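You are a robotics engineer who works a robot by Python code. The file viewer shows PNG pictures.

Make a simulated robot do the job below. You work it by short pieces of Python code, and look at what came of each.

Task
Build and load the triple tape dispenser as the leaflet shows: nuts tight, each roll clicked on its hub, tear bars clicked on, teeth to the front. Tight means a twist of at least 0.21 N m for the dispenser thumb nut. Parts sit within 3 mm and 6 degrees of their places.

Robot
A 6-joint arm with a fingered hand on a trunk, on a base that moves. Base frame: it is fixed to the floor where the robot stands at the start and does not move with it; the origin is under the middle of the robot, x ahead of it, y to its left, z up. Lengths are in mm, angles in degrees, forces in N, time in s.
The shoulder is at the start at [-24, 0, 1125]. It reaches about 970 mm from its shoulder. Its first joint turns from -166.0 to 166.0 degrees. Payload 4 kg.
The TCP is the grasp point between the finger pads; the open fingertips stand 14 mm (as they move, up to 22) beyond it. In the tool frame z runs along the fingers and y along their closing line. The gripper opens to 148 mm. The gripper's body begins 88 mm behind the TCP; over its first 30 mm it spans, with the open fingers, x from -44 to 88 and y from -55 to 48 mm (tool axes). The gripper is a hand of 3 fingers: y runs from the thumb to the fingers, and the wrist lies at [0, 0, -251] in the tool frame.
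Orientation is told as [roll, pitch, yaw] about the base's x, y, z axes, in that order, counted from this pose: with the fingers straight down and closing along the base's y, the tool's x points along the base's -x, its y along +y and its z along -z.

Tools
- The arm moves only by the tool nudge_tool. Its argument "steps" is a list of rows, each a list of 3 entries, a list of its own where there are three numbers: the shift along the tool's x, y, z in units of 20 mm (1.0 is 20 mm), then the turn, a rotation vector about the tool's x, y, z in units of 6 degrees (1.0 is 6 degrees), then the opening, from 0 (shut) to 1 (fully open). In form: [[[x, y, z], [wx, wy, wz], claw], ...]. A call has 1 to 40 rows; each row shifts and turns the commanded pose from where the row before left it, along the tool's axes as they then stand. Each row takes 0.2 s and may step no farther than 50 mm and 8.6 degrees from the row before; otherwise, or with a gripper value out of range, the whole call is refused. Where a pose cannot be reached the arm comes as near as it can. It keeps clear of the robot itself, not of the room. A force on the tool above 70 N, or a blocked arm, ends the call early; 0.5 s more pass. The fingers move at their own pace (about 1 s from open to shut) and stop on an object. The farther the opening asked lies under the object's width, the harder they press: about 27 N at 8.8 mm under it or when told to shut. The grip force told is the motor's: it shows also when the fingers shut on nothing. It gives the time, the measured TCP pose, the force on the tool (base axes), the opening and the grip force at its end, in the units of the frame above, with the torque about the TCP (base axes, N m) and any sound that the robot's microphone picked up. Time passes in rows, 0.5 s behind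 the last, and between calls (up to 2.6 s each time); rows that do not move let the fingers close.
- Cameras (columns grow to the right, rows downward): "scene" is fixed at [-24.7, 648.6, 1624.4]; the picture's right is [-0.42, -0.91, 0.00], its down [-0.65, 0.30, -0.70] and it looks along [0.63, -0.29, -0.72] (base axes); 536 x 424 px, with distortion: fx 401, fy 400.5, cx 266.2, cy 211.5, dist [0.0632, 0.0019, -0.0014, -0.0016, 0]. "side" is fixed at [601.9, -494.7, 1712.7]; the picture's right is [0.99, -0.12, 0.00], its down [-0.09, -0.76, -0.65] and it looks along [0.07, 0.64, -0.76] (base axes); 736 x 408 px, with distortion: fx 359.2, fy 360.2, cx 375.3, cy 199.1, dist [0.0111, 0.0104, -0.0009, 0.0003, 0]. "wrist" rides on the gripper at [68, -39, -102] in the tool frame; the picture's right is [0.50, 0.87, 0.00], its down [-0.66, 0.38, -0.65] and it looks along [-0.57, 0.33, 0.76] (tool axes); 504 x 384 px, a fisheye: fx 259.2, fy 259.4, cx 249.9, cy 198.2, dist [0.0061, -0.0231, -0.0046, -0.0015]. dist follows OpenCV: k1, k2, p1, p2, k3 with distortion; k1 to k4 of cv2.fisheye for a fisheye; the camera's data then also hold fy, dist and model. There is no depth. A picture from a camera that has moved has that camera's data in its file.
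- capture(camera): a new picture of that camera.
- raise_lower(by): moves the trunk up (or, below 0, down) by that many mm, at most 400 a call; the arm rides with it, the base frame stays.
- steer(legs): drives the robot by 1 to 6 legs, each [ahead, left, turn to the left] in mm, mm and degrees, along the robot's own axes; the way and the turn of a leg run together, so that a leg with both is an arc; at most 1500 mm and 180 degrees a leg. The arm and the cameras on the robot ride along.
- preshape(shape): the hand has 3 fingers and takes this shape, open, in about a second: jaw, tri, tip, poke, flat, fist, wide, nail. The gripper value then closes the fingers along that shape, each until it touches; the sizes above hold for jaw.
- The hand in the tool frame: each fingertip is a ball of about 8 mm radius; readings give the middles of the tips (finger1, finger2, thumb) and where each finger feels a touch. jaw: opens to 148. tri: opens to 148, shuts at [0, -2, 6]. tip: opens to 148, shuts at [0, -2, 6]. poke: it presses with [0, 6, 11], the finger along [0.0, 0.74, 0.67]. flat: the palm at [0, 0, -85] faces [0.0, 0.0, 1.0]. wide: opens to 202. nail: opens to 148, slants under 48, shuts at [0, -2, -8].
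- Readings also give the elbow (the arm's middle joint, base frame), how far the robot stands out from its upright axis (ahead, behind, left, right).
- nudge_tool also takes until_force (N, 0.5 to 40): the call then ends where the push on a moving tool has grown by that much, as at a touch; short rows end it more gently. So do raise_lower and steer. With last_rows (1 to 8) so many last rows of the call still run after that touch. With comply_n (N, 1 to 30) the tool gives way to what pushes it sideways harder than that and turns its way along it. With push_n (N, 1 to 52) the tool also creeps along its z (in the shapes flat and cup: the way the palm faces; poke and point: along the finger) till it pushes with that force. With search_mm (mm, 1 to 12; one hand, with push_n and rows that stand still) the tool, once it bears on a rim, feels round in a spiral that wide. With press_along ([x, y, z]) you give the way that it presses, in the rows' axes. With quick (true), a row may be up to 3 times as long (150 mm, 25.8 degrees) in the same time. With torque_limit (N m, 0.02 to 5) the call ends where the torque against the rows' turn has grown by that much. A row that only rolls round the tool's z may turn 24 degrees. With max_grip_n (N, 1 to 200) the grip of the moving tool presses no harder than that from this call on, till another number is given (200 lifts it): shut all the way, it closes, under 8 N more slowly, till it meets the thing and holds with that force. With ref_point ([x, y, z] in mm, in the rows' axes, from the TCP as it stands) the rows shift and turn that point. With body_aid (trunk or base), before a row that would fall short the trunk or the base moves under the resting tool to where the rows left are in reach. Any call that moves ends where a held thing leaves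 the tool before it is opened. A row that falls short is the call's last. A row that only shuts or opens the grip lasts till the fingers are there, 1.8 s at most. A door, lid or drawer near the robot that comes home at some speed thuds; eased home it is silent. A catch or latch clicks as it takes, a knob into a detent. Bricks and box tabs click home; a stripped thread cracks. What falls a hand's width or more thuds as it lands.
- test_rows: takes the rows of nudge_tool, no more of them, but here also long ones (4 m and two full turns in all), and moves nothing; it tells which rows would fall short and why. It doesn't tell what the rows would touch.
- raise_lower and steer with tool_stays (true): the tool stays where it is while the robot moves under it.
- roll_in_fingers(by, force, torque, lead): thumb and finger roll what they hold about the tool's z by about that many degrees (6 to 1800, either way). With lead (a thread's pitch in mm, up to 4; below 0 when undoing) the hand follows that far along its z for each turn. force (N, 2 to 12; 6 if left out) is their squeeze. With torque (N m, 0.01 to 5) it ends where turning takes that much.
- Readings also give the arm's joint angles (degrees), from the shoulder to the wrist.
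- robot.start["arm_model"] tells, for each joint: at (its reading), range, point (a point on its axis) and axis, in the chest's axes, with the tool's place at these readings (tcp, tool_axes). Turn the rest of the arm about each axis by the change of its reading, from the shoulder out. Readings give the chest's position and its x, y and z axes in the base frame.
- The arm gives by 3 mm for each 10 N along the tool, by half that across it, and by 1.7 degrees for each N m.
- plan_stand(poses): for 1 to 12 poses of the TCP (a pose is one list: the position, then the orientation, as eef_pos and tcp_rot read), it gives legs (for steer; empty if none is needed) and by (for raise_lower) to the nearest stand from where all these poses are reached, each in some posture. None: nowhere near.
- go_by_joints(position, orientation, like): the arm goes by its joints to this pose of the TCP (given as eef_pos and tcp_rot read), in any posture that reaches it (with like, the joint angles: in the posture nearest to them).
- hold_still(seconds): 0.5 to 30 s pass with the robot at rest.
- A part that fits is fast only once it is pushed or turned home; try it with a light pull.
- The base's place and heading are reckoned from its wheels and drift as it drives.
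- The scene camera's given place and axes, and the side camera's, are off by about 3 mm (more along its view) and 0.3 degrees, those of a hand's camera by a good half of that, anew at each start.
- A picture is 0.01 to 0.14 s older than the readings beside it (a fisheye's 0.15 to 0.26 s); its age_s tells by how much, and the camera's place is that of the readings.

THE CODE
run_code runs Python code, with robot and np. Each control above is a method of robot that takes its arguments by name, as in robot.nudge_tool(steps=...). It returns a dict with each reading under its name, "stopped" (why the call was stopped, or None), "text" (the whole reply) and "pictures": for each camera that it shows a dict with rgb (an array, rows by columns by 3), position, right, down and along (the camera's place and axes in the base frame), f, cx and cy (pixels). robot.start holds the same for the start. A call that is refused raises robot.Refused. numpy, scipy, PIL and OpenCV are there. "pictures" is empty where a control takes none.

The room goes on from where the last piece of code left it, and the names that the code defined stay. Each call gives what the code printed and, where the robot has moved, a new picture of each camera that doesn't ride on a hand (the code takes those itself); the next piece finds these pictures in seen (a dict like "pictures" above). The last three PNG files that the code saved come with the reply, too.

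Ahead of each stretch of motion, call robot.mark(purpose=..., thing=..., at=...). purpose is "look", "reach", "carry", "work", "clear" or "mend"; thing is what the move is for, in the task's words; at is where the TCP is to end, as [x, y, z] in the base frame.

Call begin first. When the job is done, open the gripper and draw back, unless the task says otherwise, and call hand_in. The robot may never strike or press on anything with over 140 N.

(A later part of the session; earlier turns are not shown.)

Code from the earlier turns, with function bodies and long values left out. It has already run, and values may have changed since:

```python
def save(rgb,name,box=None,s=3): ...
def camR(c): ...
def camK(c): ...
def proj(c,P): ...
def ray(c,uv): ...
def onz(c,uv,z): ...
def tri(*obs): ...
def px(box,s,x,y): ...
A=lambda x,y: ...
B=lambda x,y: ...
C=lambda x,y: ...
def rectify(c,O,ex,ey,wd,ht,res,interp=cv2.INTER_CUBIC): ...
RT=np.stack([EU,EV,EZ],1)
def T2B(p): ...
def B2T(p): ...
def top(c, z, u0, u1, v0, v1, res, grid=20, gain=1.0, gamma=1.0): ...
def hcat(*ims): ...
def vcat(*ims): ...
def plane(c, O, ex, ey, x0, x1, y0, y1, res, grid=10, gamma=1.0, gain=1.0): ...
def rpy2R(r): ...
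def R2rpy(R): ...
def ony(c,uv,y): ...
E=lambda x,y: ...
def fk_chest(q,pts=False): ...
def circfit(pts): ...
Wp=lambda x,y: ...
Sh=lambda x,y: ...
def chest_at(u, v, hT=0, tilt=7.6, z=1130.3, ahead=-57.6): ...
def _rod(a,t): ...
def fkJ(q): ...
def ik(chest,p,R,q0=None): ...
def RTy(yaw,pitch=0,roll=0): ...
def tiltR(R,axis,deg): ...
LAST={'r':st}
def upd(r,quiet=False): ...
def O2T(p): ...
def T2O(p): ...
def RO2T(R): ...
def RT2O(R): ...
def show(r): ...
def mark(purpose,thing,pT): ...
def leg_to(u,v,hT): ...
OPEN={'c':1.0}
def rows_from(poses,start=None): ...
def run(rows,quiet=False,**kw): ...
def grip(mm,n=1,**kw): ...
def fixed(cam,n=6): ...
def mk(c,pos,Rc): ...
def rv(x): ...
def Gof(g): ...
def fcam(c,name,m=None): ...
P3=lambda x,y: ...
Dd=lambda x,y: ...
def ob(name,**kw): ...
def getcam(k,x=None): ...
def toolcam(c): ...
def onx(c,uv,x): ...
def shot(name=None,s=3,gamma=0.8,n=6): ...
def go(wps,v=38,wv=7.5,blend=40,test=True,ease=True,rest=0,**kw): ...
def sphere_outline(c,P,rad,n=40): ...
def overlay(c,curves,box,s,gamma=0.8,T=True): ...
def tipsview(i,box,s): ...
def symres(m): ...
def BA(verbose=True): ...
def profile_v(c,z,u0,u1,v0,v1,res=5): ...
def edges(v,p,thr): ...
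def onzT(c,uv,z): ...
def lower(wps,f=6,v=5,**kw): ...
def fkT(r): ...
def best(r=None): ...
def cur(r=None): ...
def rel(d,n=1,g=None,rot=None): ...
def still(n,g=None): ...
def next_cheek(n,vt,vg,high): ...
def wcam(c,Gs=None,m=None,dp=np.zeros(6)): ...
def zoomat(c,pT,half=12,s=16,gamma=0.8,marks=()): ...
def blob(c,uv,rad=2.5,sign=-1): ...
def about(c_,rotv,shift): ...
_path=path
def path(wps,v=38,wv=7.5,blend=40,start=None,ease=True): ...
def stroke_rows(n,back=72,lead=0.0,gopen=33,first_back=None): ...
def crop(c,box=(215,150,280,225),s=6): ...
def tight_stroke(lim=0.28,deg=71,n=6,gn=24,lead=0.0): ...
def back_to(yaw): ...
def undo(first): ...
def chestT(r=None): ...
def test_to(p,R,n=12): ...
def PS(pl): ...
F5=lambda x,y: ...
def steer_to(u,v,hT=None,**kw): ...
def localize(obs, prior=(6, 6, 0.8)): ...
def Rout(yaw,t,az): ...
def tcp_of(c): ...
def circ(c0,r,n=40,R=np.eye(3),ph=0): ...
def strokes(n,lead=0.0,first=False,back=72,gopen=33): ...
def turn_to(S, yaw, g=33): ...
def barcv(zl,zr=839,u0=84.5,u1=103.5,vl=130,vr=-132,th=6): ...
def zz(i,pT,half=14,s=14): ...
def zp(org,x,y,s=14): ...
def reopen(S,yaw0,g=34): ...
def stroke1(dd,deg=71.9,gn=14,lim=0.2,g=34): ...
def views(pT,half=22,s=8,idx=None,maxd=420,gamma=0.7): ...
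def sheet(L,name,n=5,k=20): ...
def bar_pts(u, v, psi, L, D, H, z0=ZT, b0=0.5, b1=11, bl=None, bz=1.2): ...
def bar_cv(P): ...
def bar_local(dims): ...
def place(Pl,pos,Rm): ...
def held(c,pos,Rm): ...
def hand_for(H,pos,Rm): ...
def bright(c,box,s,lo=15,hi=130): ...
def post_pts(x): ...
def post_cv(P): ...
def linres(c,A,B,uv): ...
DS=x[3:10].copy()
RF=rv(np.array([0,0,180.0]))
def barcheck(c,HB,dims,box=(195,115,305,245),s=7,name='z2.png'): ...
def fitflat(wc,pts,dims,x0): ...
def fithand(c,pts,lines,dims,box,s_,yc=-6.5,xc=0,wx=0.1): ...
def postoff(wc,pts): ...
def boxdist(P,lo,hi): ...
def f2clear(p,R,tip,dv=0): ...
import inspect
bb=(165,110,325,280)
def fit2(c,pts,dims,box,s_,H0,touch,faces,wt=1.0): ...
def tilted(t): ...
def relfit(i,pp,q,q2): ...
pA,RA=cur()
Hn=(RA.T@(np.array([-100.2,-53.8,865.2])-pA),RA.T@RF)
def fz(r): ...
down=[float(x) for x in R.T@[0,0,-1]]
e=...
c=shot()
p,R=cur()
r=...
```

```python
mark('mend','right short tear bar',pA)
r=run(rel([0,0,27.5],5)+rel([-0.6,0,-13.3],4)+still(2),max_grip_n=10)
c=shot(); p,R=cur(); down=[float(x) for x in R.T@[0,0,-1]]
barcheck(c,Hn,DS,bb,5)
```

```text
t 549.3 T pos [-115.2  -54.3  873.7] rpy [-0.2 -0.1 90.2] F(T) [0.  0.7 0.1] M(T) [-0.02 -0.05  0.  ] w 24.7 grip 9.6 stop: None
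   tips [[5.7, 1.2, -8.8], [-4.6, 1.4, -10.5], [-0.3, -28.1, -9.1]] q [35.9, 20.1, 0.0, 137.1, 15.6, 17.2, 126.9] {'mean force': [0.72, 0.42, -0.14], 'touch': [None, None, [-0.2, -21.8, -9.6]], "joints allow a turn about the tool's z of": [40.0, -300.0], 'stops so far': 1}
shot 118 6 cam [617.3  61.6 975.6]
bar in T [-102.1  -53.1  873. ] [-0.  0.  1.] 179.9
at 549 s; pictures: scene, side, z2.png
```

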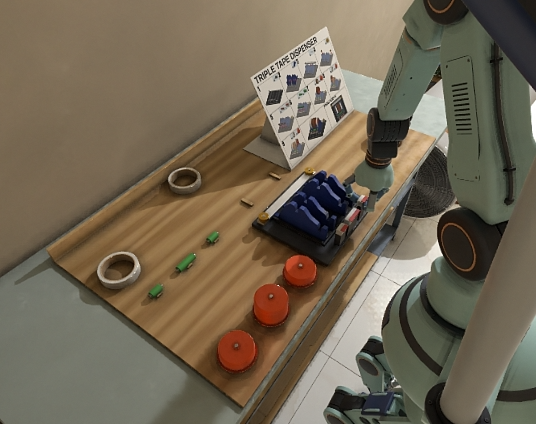

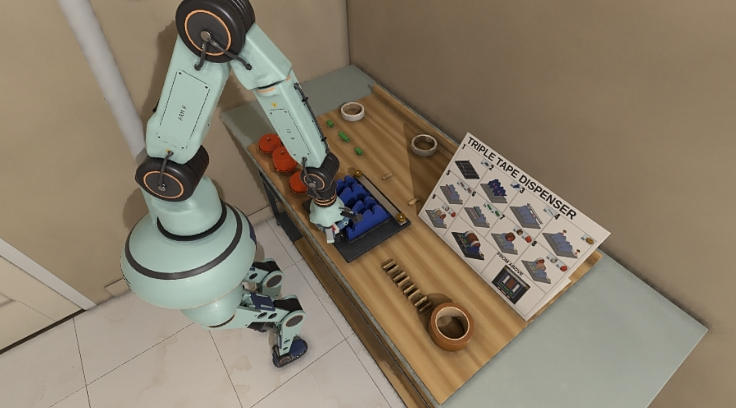

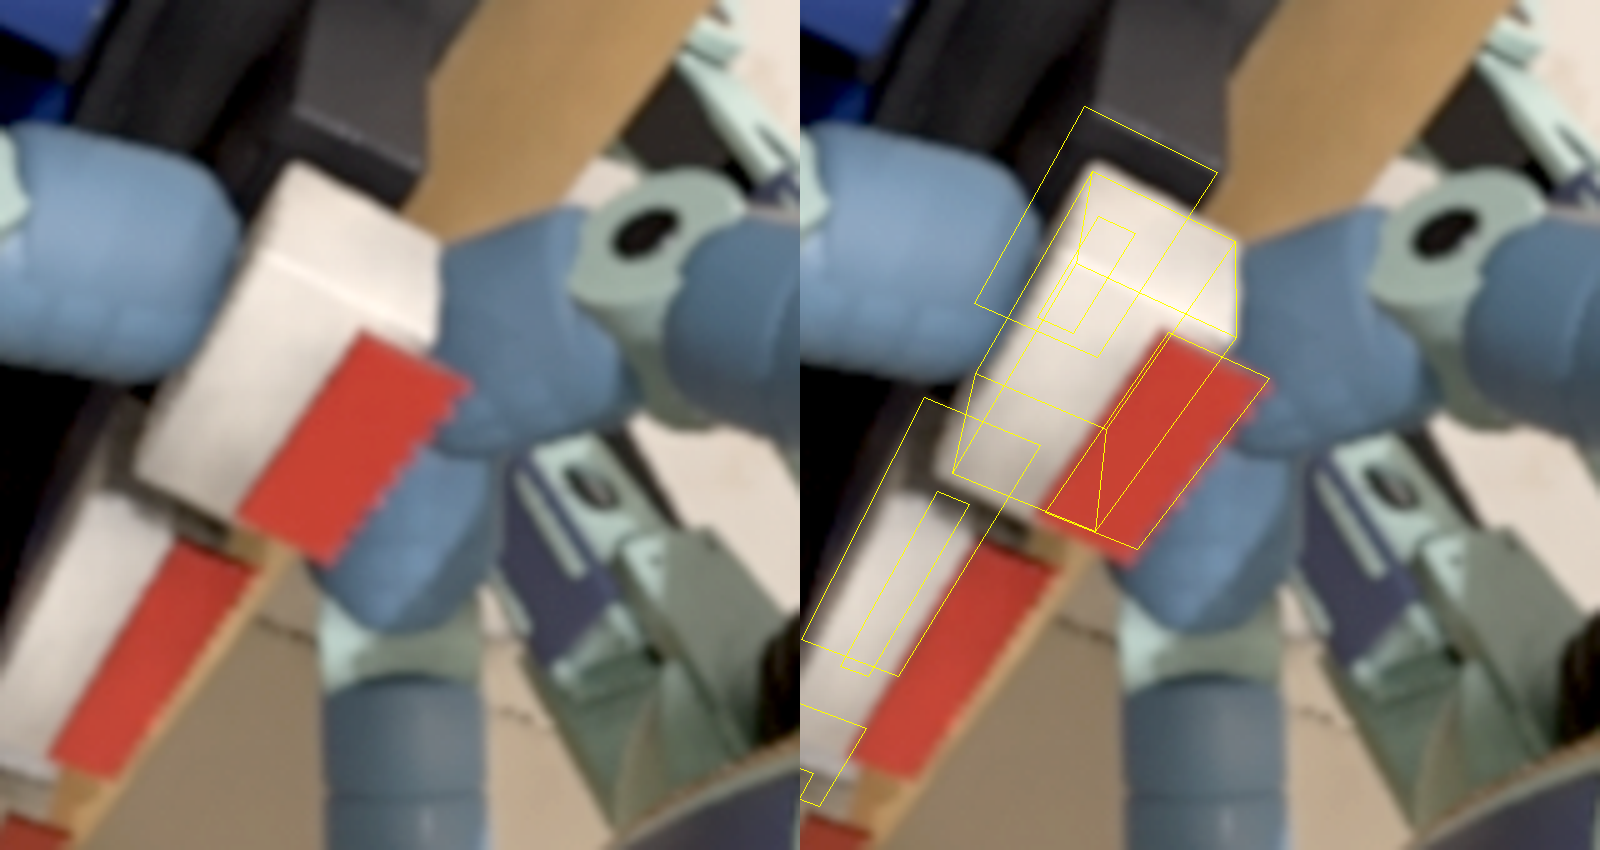

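```python
r=run(rel([1.2,-0.3,-1.3],2)+still(1),quiet=True); print(cur()[0])
p,R=cur(); e=(np.array([-113.8,-54.7,0])-p)*[1,1,0]
r=run((rel(e*0.8,1) if np.linalg.norm(e)>0.5 else [])+still(8),push_n=3,press_along=down)
c=shot(); p,R=cur()
barcheck(c,Hn,DS,bb,5)
```

```text
[-113.34  -55.36  871.92]
t 552.3 T pos [-113.5  -54.5  864.1] rpy [-0.2 -0.1 90.2] F(T) [-0.7  0.2 -0.3] M(T) [ 0.01 -0.03  0.02] w 24.7 grip 9.5 stop: None
   tips [[5.7, 1.2, -8.8], [-4.6, 1.4, -10.5], [-0.3, -28.1, -9.1]] q [35.6, 21.8, 0.0, 136.9, 17.0, 15.7, 125.7] {'mean force': [0.04, 0.18, -0.26], 'touch': [None, None, [0.6, -22.1, -9.0]], "joints allow a turn about the tool's z of": [50.0, -300.0], 'stops so far': 1}
shot 119 6 cam [617.8  61.6 965.2]
bar in T [-100.7  -53.3  863.2] [-0.  0.  1.] 179.9
at 552 s; pictures: scene, side, z2.png
```

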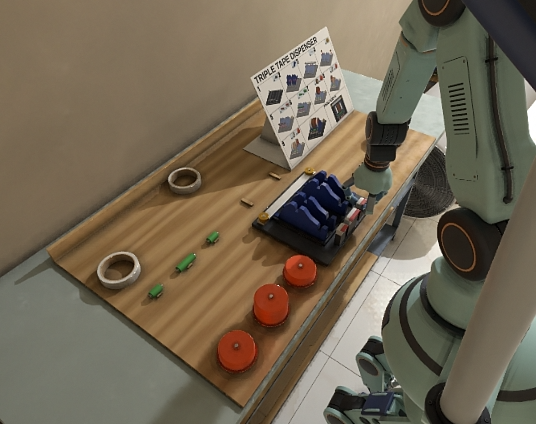

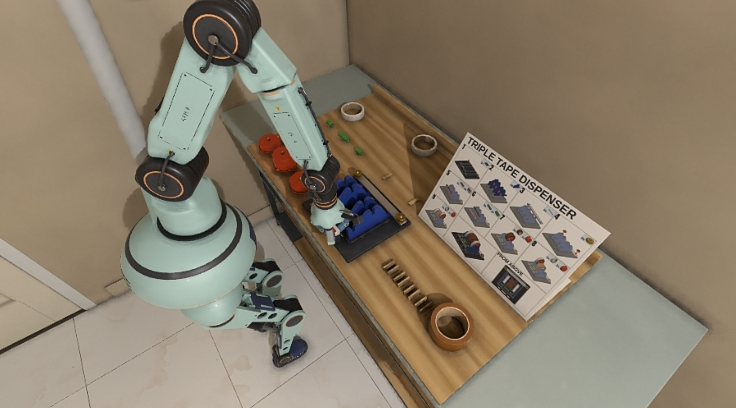

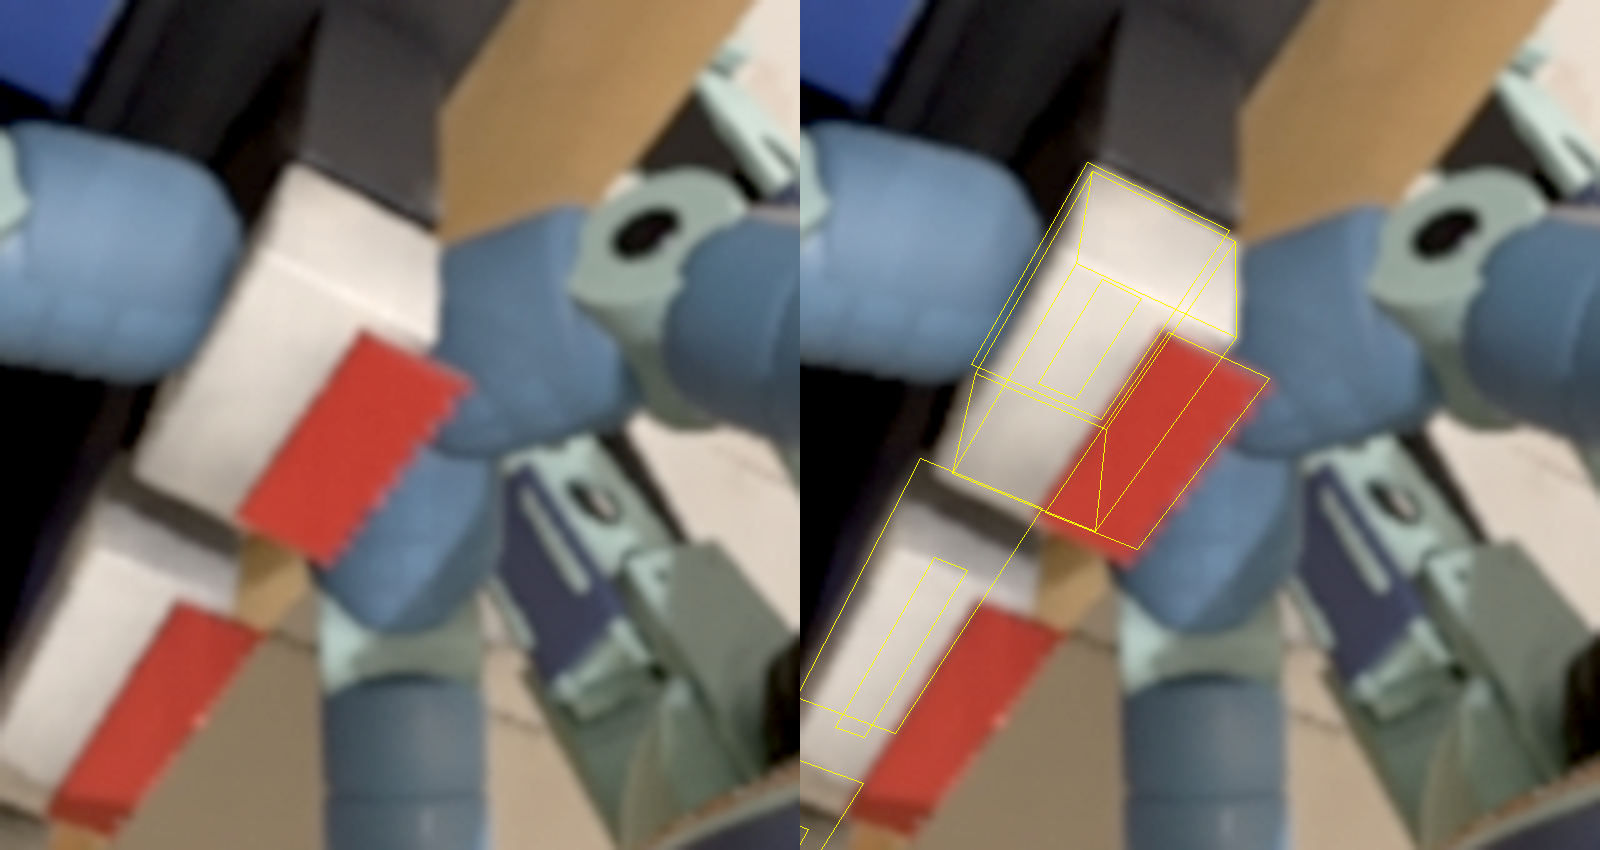

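```python
mark('mend','right short tear bar',[-113,-54.3,873.5])
r=run(still(2,48),quiet=True)
p,R=cur()
r=go([(np.array([-113.0,-54.3,925]),RTy(90,0,0),48)],v=20)
r=robot.preshape(shape='jaw'); LAST['r']=r if 'eef_pos' in r else LAST['r']; OPEN['c']=1.0
print(r['text'][:400])
```

```text
t 555.2 T pos [-114.8  -53.4  925.6] rpy [-0.3  0.  90.2] F(T) [-0.5 -0.2 -0.5] M(T) [-0.01 -0.02  0.  ] w 49.2 grip 0.0 stop: None
   tips [[28.7, 15.9, -8.3], [-27.1, 15.4, -7.9], [-0.2, -32.6, -7.9]] q [36.5, 11.6, 0.0, 136.4, 10.6, 26.2, 131.8] {"joints allow a turn about the tool's z of": [40.0, -300.0], 'stops so far': 1}
time: 556.1
eef_pos: [548.0, 102.9, 926.2]
tcp_rot: [-0.2, -0.1, 120.3]
wrist_force: [0.6, 0.1, 0.4]
torque: [-0.02, -0.01, 0.01]
gripper_width: 141.9
finger_force: 0.1
shape: jaw
fingertips: [[70.2, 41.1, 5.8], [-69.9, 41.8, 6.4], [-0.1, -80.0, 5.3]]
joint angles: [36.5, 11.6, 0.0, 136.3, 10.5, 26.3, 131.8]
elbow: [369.8, 151.4, 1469.1]
trunk travel left (down, up): [-275.0, 42.0]
robot x, y, hea
at 556 s; pictures: scene, side
```

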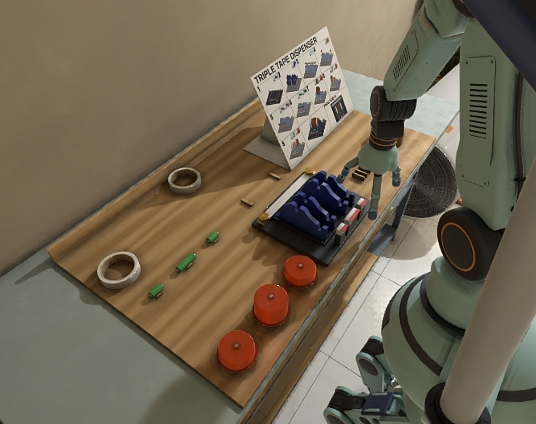

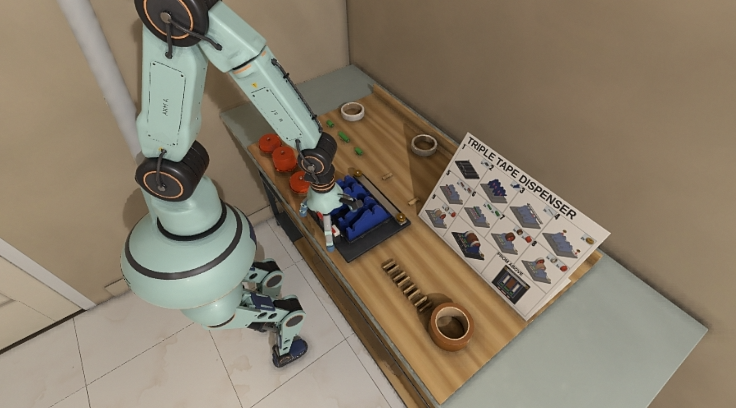

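```python
print(OPEN, cur()[0])
Rt=RTy(90,0,0)
r=go([(np.array([-111.5,-54.0,900]),Rt,48),(np.array([-111.5,-54.0,876]),Rt,48)],v=7,blend=5,rest=2,max_grip_n=8)
p,R=cur(); e=np.array([-111.5,-54.0,873.5])-p
r=run(rel(e,2)+still(2))
c=shot(); p,R=cur()
Hn=(R.T@(np.array([-100.2,-53.8,863.2])-p),R.T@RF)
barcheck(c,Hn,DS,bb,5)
```

```text
{'c': 1.0} [-114.37  -53.81  925.87]
Traceback (most recent call last):
  File "code211", line 3, in <module>
    r=go([(np.array([-111.5,-54.0,900]),Rt,48),(np.array([-111.5,-54.0,876]),Rt,48)],v=7,blend=5,rest=2,max_grip_n=8)
  File "code21", line 7, in go
    out,rw=path(wps,v,wv,blend,ease=ease)
           ~~~~^^^^^^^^^^^^^^^^^^^^^^^^^^
  File "code54", line 8, in path
    while k<len(gs)-1 and abs(row[2]-gs[k])>1e-9 and not (k>0 and min(gs[k-1],gs[k])-1e-9<=row[2]<=max(gs[k-1],gs[k])+1e-9 and (row[2]-prev)*(gs[k]-gs[k-1])>=-1e-12): k+=1
                                                                                                                                       ^^^^
UnboundLocalError: cannot access local variable 'prev' where it is not associated with a value
at 556 s; pictures: none, as the robot has not moved
```

```python
OPEN['c']=148
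print(still(1), still(1,48))
try:
    out,rw=path([(np.array([-111.5,-54.0,900]),Rt,48),(np.array([-111.5,-54.0,876]),Rt,48)],7,7.5,5)
    print(len(rw),[round(x[2],3) for x in rw])
except Exception as e:
    import traceback; traceback.print_exc()
import dis
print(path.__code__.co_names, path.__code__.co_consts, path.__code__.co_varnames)
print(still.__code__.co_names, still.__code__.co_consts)
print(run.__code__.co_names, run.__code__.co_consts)
```

```text
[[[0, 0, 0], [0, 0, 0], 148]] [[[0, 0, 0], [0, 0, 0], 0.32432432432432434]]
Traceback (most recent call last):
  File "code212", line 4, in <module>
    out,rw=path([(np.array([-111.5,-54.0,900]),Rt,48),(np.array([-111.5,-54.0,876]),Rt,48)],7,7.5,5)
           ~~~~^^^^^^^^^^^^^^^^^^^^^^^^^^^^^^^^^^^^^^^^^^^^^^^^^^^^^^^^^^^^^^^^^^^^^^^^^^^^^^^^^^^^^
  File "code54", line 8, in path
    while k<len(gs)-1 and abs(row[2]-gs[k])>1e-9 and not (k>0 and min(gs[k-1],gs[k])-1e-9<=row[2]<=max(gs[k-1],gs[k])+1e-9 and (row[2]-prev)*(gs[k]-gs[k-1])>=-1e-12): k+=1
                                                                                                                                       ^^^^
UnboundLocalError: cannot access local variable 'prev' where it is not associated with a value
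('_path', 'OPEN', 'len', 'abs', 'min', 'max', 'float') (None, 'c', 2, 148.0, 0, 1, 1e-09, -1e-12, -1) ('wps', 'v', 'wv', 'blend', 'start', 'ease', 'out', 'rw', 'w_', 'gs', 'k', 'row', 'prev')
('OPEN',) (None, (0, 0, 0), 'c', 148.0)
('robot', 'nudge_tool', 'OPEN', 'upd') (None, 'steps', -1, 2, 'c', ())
at 556 s; pictures: none, as the robot has not moved
```

```python
OPEN['c']=1.0
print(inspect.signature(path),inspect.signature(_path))
def path(wps,v=38,wv=7.5,blend=40,start=None,ease=True):
    out,rw=_path(wps,v,wv,blend,start,ease)
    gs=[OPEN['c']]+[w_[2]/148. for w_ in wps if w_[2] is not None]
    k=0; prev=gs[0]
    for row in rw:
        while k<len(gs)-1 and abs(row[2]-gs[k])>1e-9 and not (k>0 and min(gs[k-1],gs[k])-1e-9<=row[2]<=max(gs[k-1],gs[k])+1e-9 and (row[2]-prev)*(gs[k]-gs[k-1])>=-1e-12): k+=1
        prev=row[2]; row[2]=float(gs[k])
    return out,rw
W=[(np.array([-111.5,-54.0,900]),Rt,48),(np.array([-111.5,-54.0,876]),Rt,48)]
out,rw=path(W,7,7.5,5)
print(len(rw),[round(x[2],3) for x in rw])
assert abs(rw[0][2]-48/148)<1e-6 or abs(rw[1][2]-48/148)<1e-6
r=go(W,v=7,blend=5,rest=2,max_grip_n=8)
p,R=cur(); e=np.array([-111.5,-54.0,873.5])-p
r=run(rel(e,2)+still(2))
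c=shot(); p,R=cur()
Hn=(R.T@(np.array([-100.2,-53.8,863.2])-p),R.T@RF)
barcheck(c,Hn,DS,bb,5)
```

```text
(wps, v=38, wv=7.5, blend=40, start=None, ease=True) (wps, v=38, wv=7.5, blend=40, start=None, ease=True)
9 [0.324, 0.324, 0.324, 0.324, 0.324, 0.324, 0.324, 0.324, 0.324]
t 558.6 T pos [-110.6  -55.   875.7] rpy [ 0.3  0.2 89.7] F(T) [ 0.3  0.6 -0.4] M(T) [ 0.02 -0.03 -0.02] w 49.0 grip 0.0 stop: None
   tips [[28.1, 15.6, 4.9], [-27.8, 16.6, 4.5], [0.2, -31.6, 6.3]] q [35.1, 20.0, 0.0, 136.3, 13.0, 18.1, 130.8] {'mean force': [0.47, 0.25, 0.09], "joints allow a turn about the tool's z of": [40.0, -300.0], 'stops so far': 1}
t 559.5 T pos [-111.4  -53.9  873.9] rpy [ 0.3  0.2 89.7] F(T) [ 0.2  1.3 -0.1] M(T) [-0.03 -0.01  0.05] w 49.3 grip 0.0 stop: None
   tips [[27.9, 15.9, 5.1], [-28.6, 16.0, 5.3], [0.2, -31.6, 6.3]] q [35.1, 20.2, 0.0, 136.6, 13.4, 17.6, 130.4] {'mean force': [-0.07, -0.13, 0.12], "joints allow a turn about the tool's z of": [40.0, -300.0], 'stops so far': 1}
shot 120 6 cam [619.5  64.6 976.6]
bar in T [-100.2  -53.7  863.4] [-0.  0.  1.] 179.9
at 560 s; pictures: scene, side, z2.png
```

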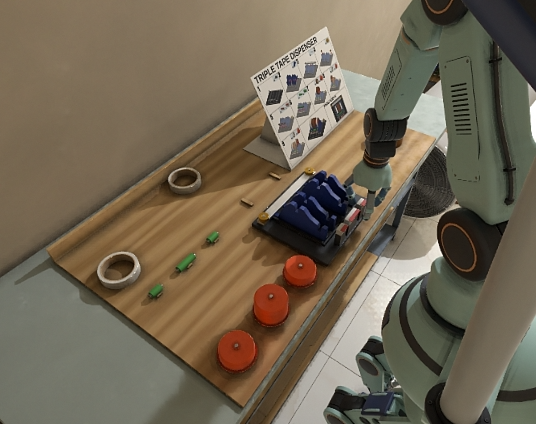

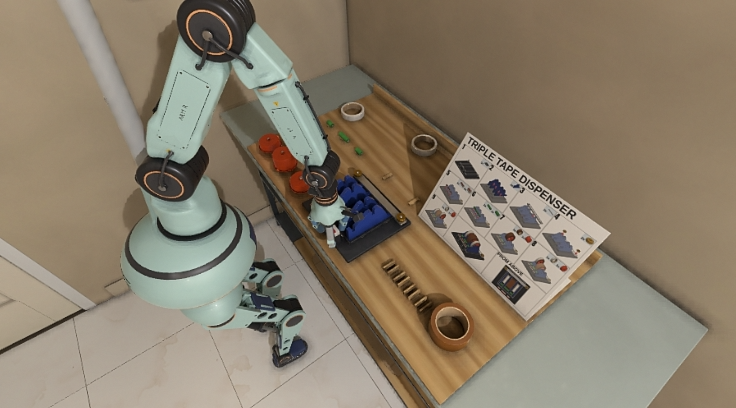

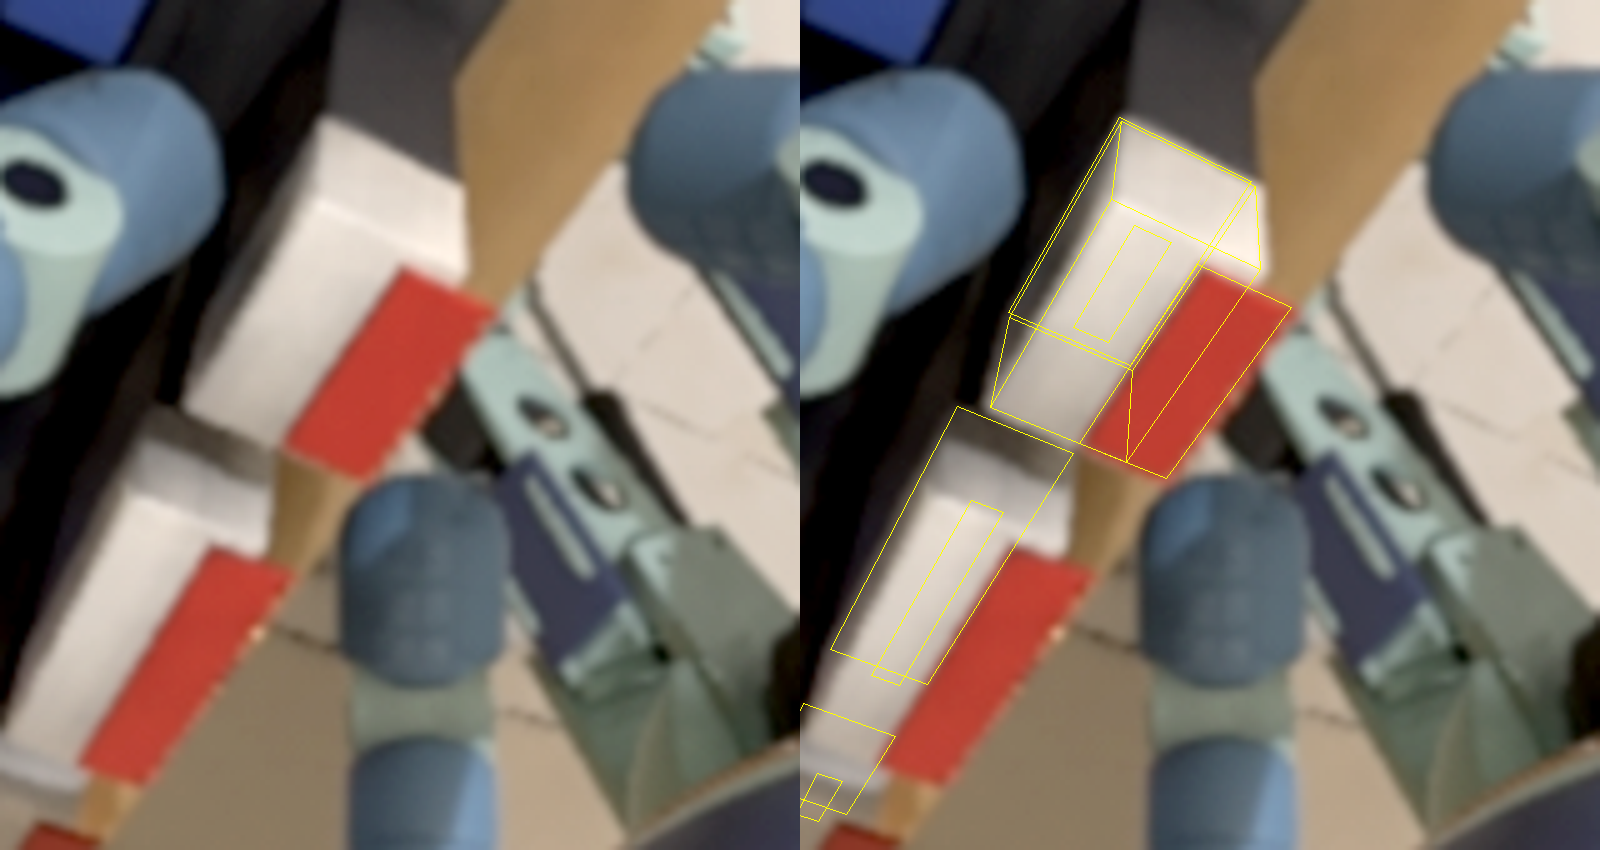

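```python
r=run(rel([0,0,-0.7],1)+still(1,0)+still(3,0),max_grip_n=8)
print(fz(r))
c=shot(); p,R=cur()
Hn=(R.T@(np.array([-100.2,-53.8,863.2])-p),R.T@RF)
barcheck(c,Hn,DS,bb,5)
```

```text
t 562.6 T pos [-112.1  -53.2  872.5] rpy [ 0.3  0.2 89.7] F(T) [ 0.1 -0.2 -0.3] M(T) [0.02 0.04 0.03] w 18.8 grip 8.1 stop: None
   tips [[5.9, 3.9, 4.1], [-6.6, 4.2, 5.1], [0.1, -24.1, 4.7]] q [35.1, 20.4, 0.0, 136.6, 13.5, 17.4, 130.3] {'mean force': [0.2, 0.13, 0.01], 'touch': [None, None, [0.2, -19.1, 4.6]], "joints allow a turn about the tool's z of": [40.0, -300.0], 'stops so far': 1}
[0.2 0.  0. ]
shot 121 6 cam [618.7  64.1 974.1]
bar in T [-100.3  -53.9  863.1] [-0.  0.  1.] 180.0
at 563 s; pictures: scene, side, z2.png
```

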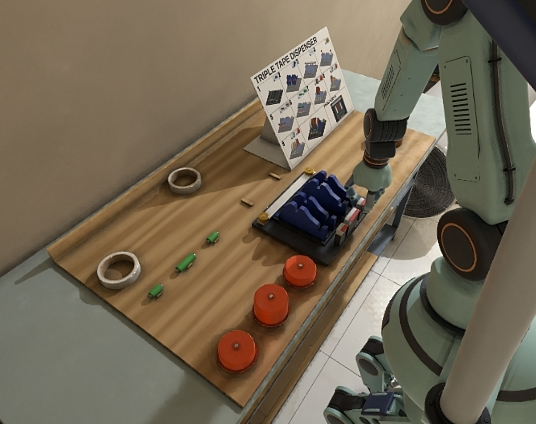

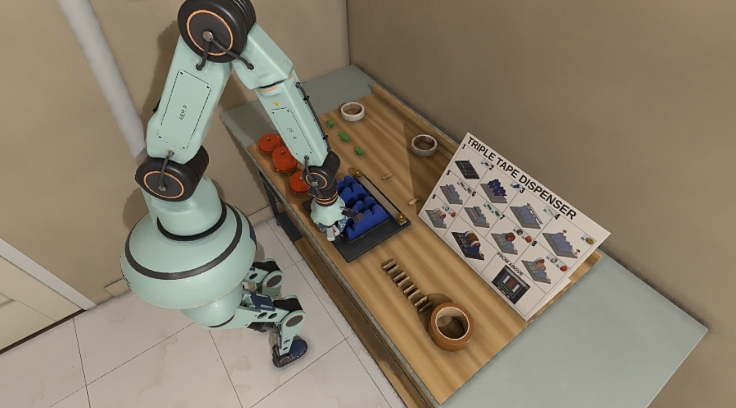

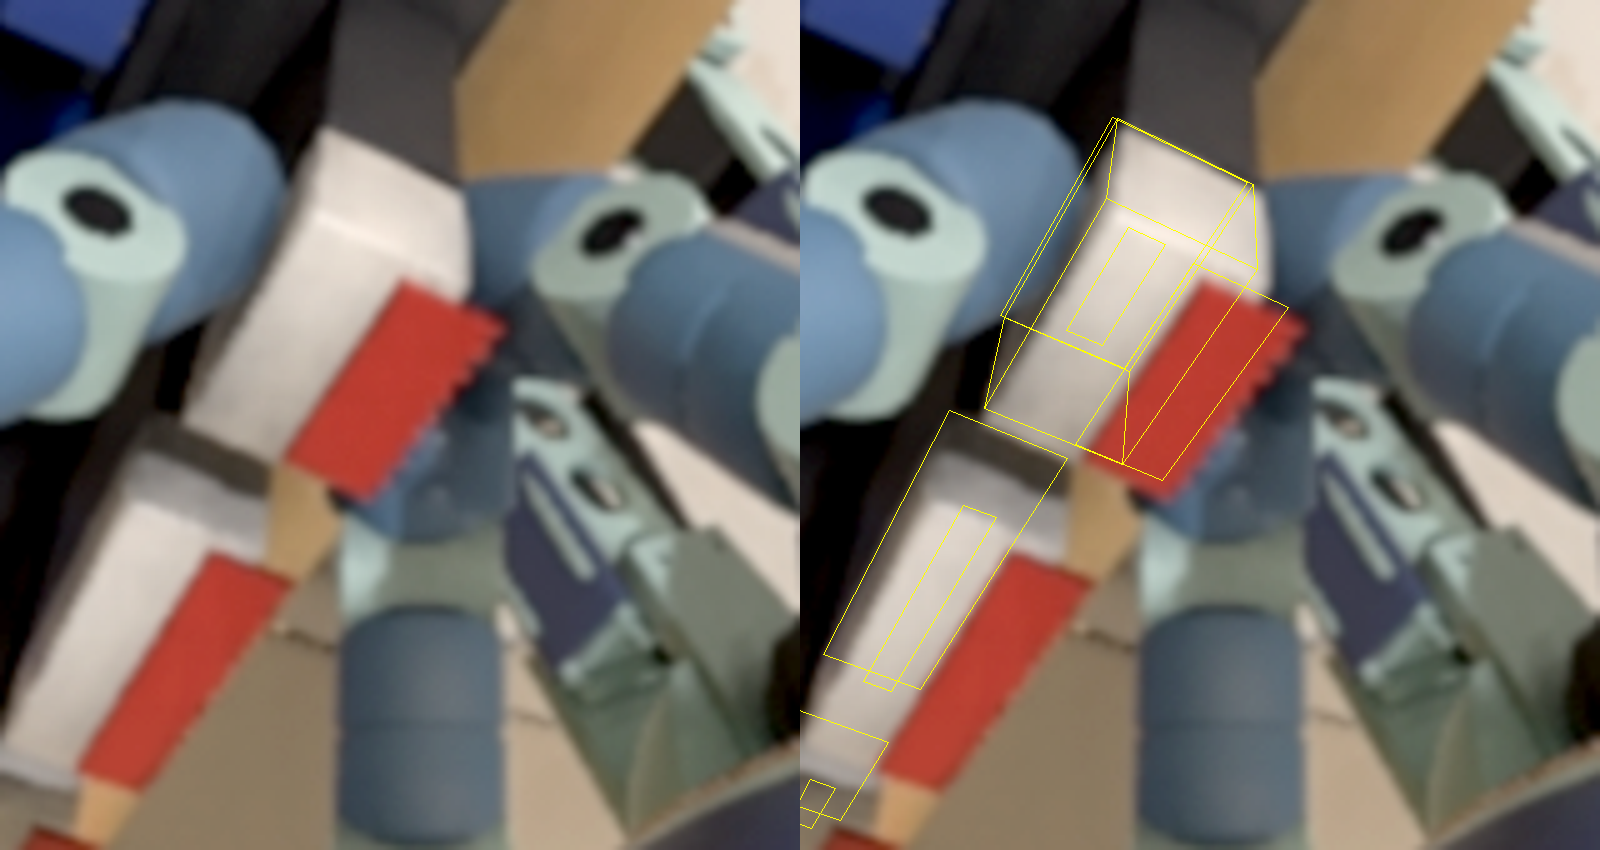

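```python
mark('work','right short tear bar',p-[0,0,2])
down=[float(x) for x in R.T@[0,0,-1]]
r=run(rel([0.5,0,0],1)+still(6),push_n=7,press_along=down,max_grip_n=10)
print(r.get('heard'))
c=shot(); p,R=cur()
Hn=(R.T@(np.array([-100.2,-53.8,862.2])-p),R.T@RF)
barcheck(c,Hn,DS,bb,5)
```

```text
t 564.3 T pos [-111.   -54.1  868.7] rpy [ 0.2  0.2 89.7] F(T) [ 0.3 -0.3  8.2] M(T) [ 0.02 -0.07  0.  ] w 17.6 grip 10.3 stop: None
   tips [[5.8, 2.7, 5.8], [-5.9, 3.6, 5.3], [0.6, -22.5, 5.1]] q [35.0, 21.1, 0.0, 136.5, 14.3, 16.6, 129.6] {'mean force': [-0.16, -0.38, 4.83], 'touch': [None, None, [-0.3, -17.7, 4.6]], "joints allow a turn about the tool's z of": [40.0, -300.0], 'heard': 'snap', 'stops so far': 1}
snap
shot 122 6 cam [619.5  64.5 969.9]
bar in T [-100.3  -53.6  862. ] [-0.  0.  1.] -180.0
at 564 s; pictures: scene, side, z2.png
```

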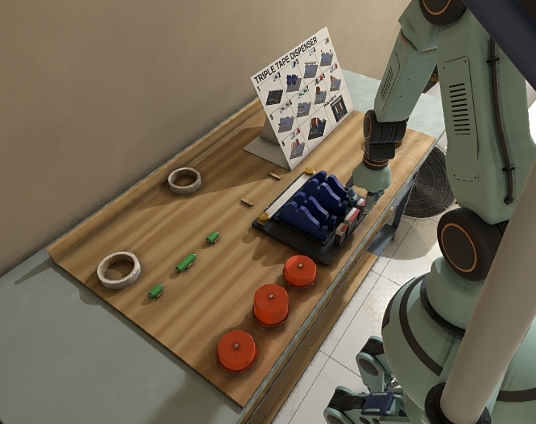

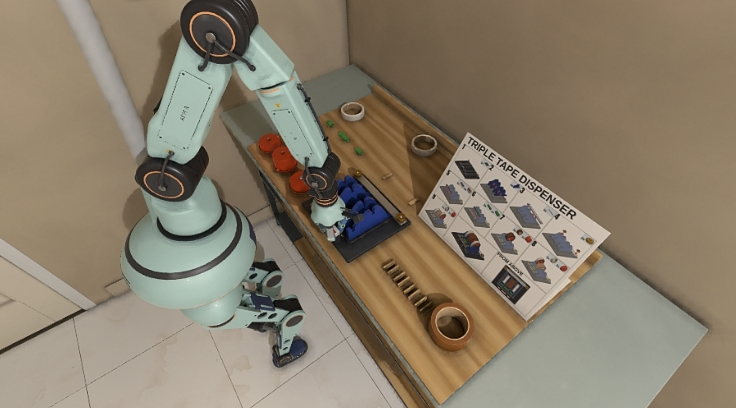

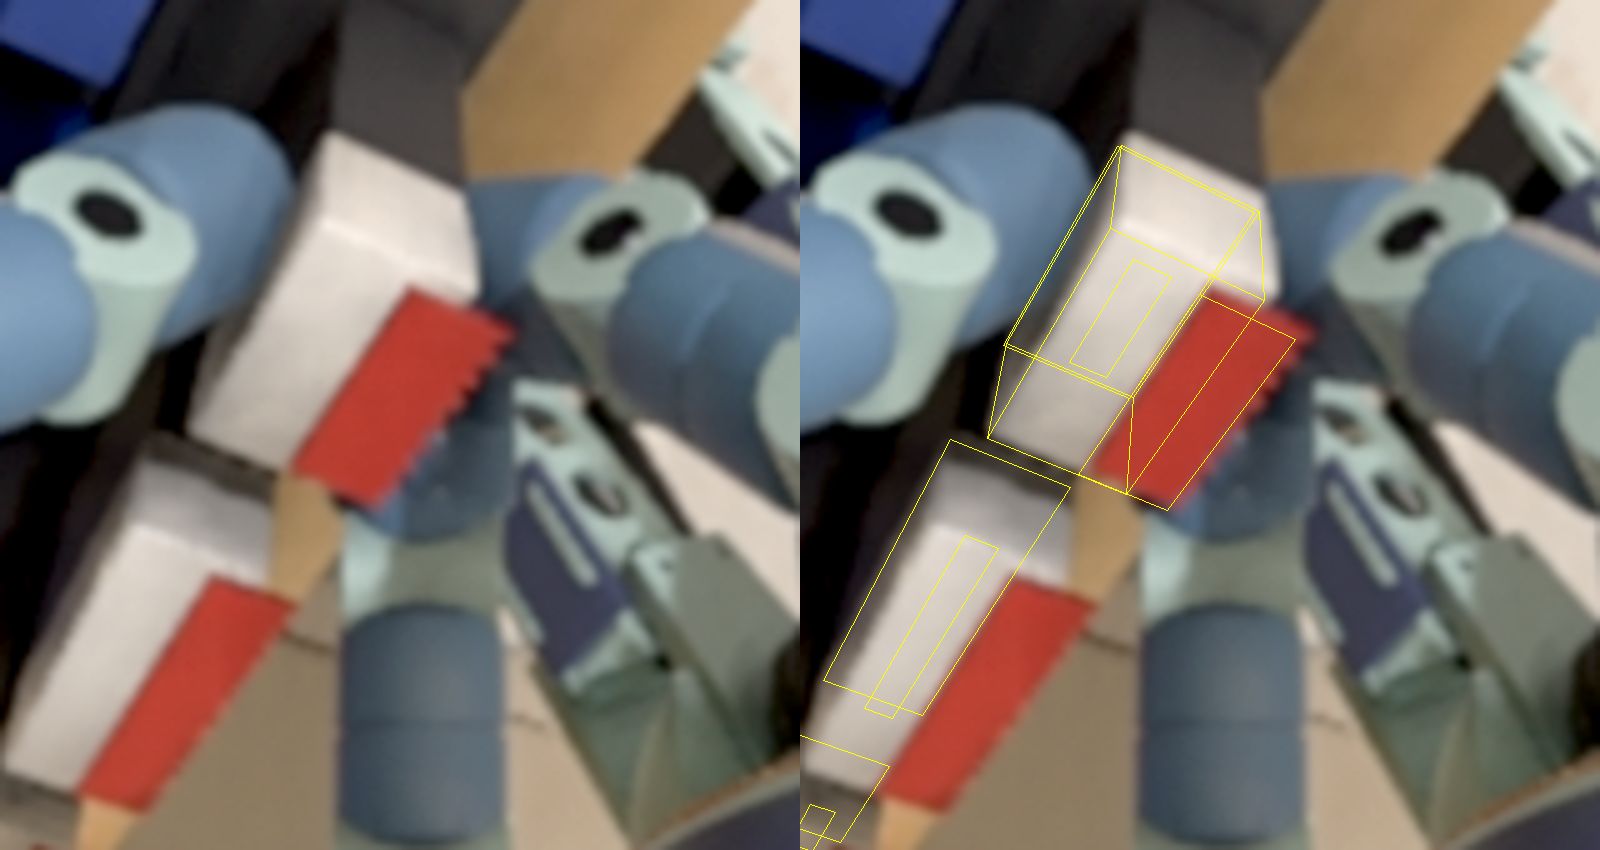

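```python
r=run(rel([0,0,2.2],2)+still(3),quiet=True); print(fz(r),r.get('heard'),cur()[0].round(1))
for i in range(3):
    f=fz(r)[2]
    if r.get('heard') or f<-1.6: break
    r=run(rel([0,0,min(1.0,(f+2.1)/3.2)],1)+still(3),quiet=True); print(fz(r),r.get('heard'),cur()[0].round(1))
```

```text
[-0.4  0.7  3.3] None [-111.1  -53.5  869.1]
[ 0.1 -0.2  1.1] None [-110.7  -53.4  869.6]
[-0.7 -0.5  0. ] None [-110.9  -53.2  870.4]
[-0.3 -0.7  0. ] None [-111.   -53.3  870.4]
at 568 s; pictures: scene, side
```

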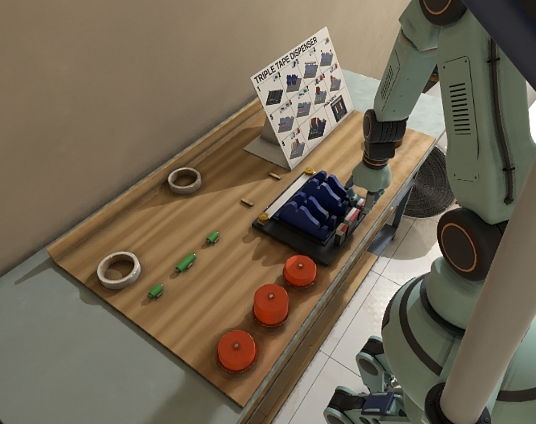

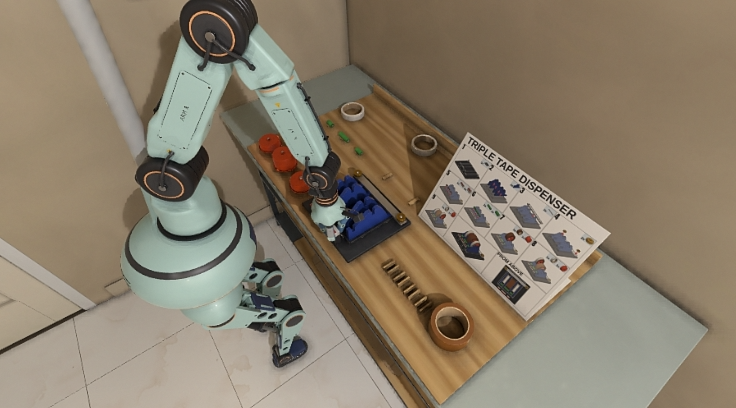

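```python
for i in range(3):
    f=fz(r)[2]
    if r.get('heard') or f<-1.4: break
    r=run(rel([0,0,0.6],1)+still(3),quiet=True); print(fz(r),r.get('heard'),cur()[0].round(1))
c=shot(); p,R=cur()
Hn=(R.T@(np.array([-100.2,-53.8,862.2])-p),R.T@RF)
barcheck(c,Hn,DS,bb,5)
```

```text
[-1.  -0.3  0. ] None [-110.7  -53.4  871.8]
[-2.2 -1.4  0.3] None [-110.9  -53.2  871.4]
[-1.3 -0.4  0. ] pop [-110.1  -52.9  872.7]
shot 123 6 cam [619.1  65.8 974.1]
bar in T [-100.5  -53.6  862.1] [-0.  0.  1.] 179.9
at 572 s; pictures: scene, side, z2.png
```

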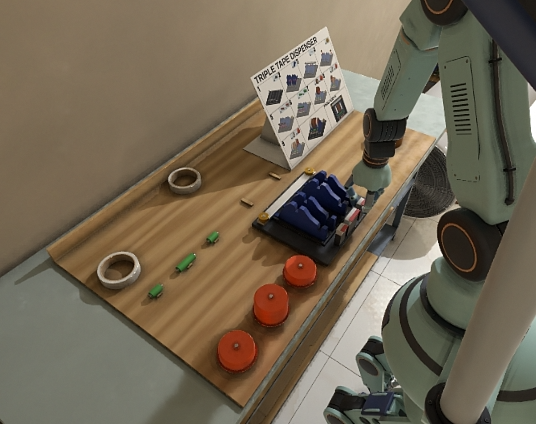

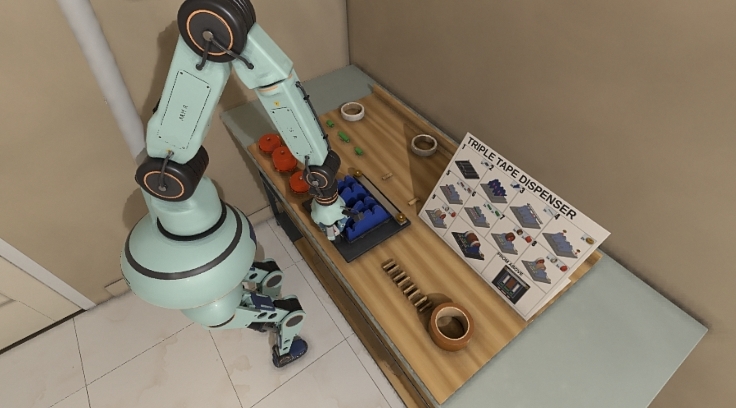

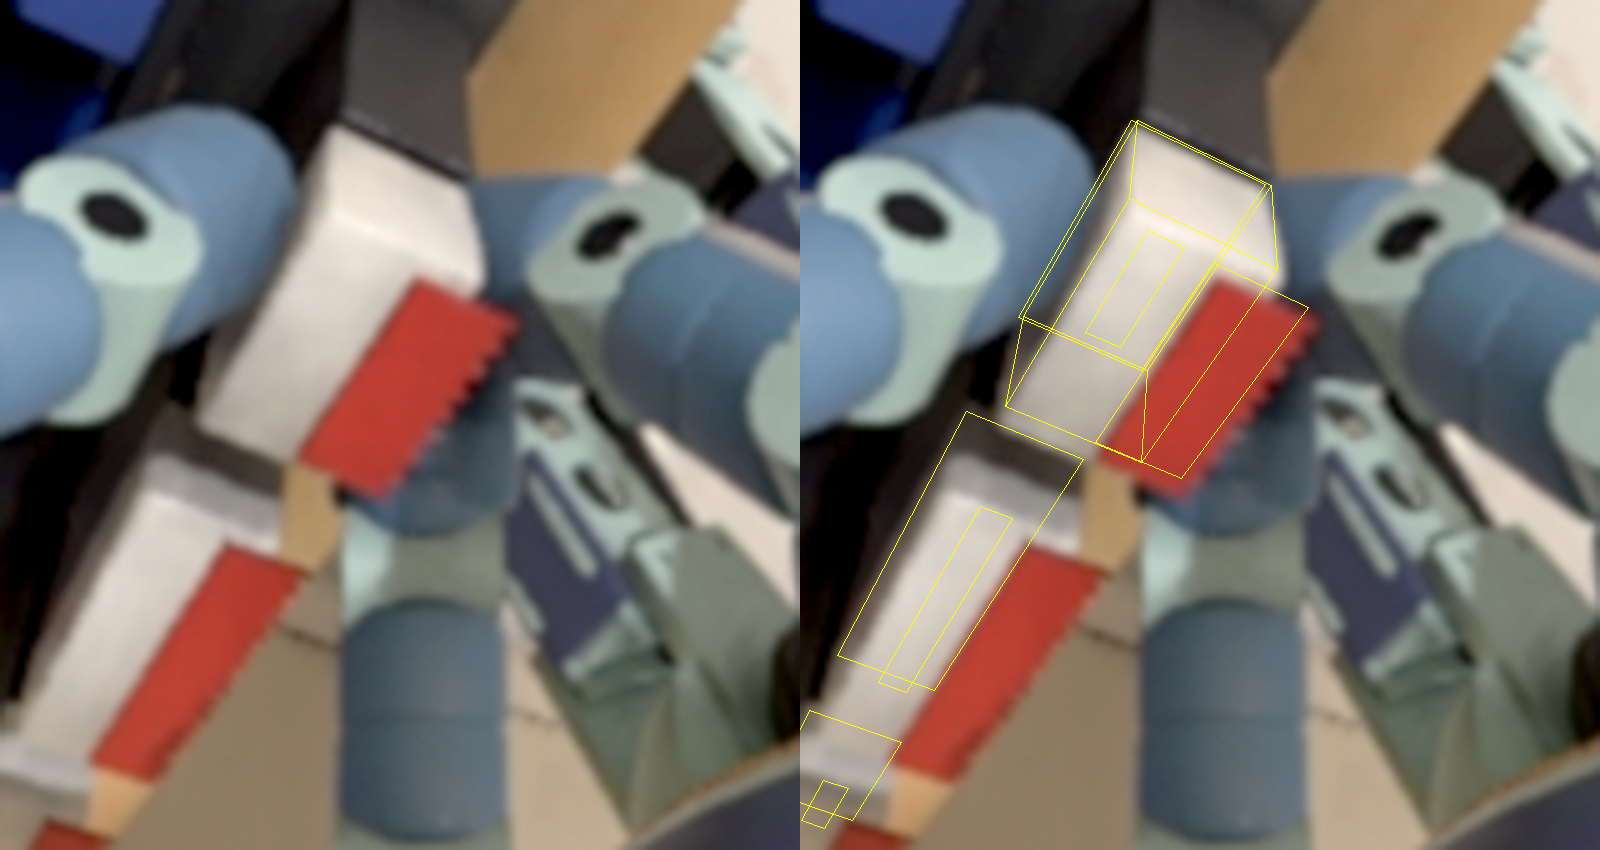

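```python
pB=np.array([-111.0,-53.4,872.5])
mark('mend','right short tear bar',pB)
r=run(rel([-0.4,0,28],5)+rel([-0.4,0,-20],5)+still(2))
c=shot(); p,R=cur()
Hn=(R.T@(np.array([-100.2,-53.8,864.5])-pB),R.T@RF)
barcheck(c,Hn,DS,bb,5)
```

```text
t 574.3 T pos [-112.7  -54.1  881.6] rpy [ 0.5  0.2 89.7] F(T) [-0.  -0.7 -0.8] M(T) [-0.02  0.    0.  ] w 15.5 grip 10.8 stop: None
   tips [[5.9, 4.0, 6.5], [-6.4, 4.0, 6.0], [0.6, -22.5, 5.1]] q [35.3, 18.9, 0.0, 136.6, 12.5, 18.9, 131.1] {'mean force': [0.21, -0.11, -0.2], 'touch': [None, None, [-0.1, -18.0, 4.9]], "joints allow a turn about the tool's z of": [40.0, -300.0], 'stops so far': 1}
shot 124 6 cam [618.8  63.6 983.5]
bar in T [-102.   -54.4  873.6] [-0.  0.  1.] 180.0
at 574 s; pictures: scene, side, z2.png
```

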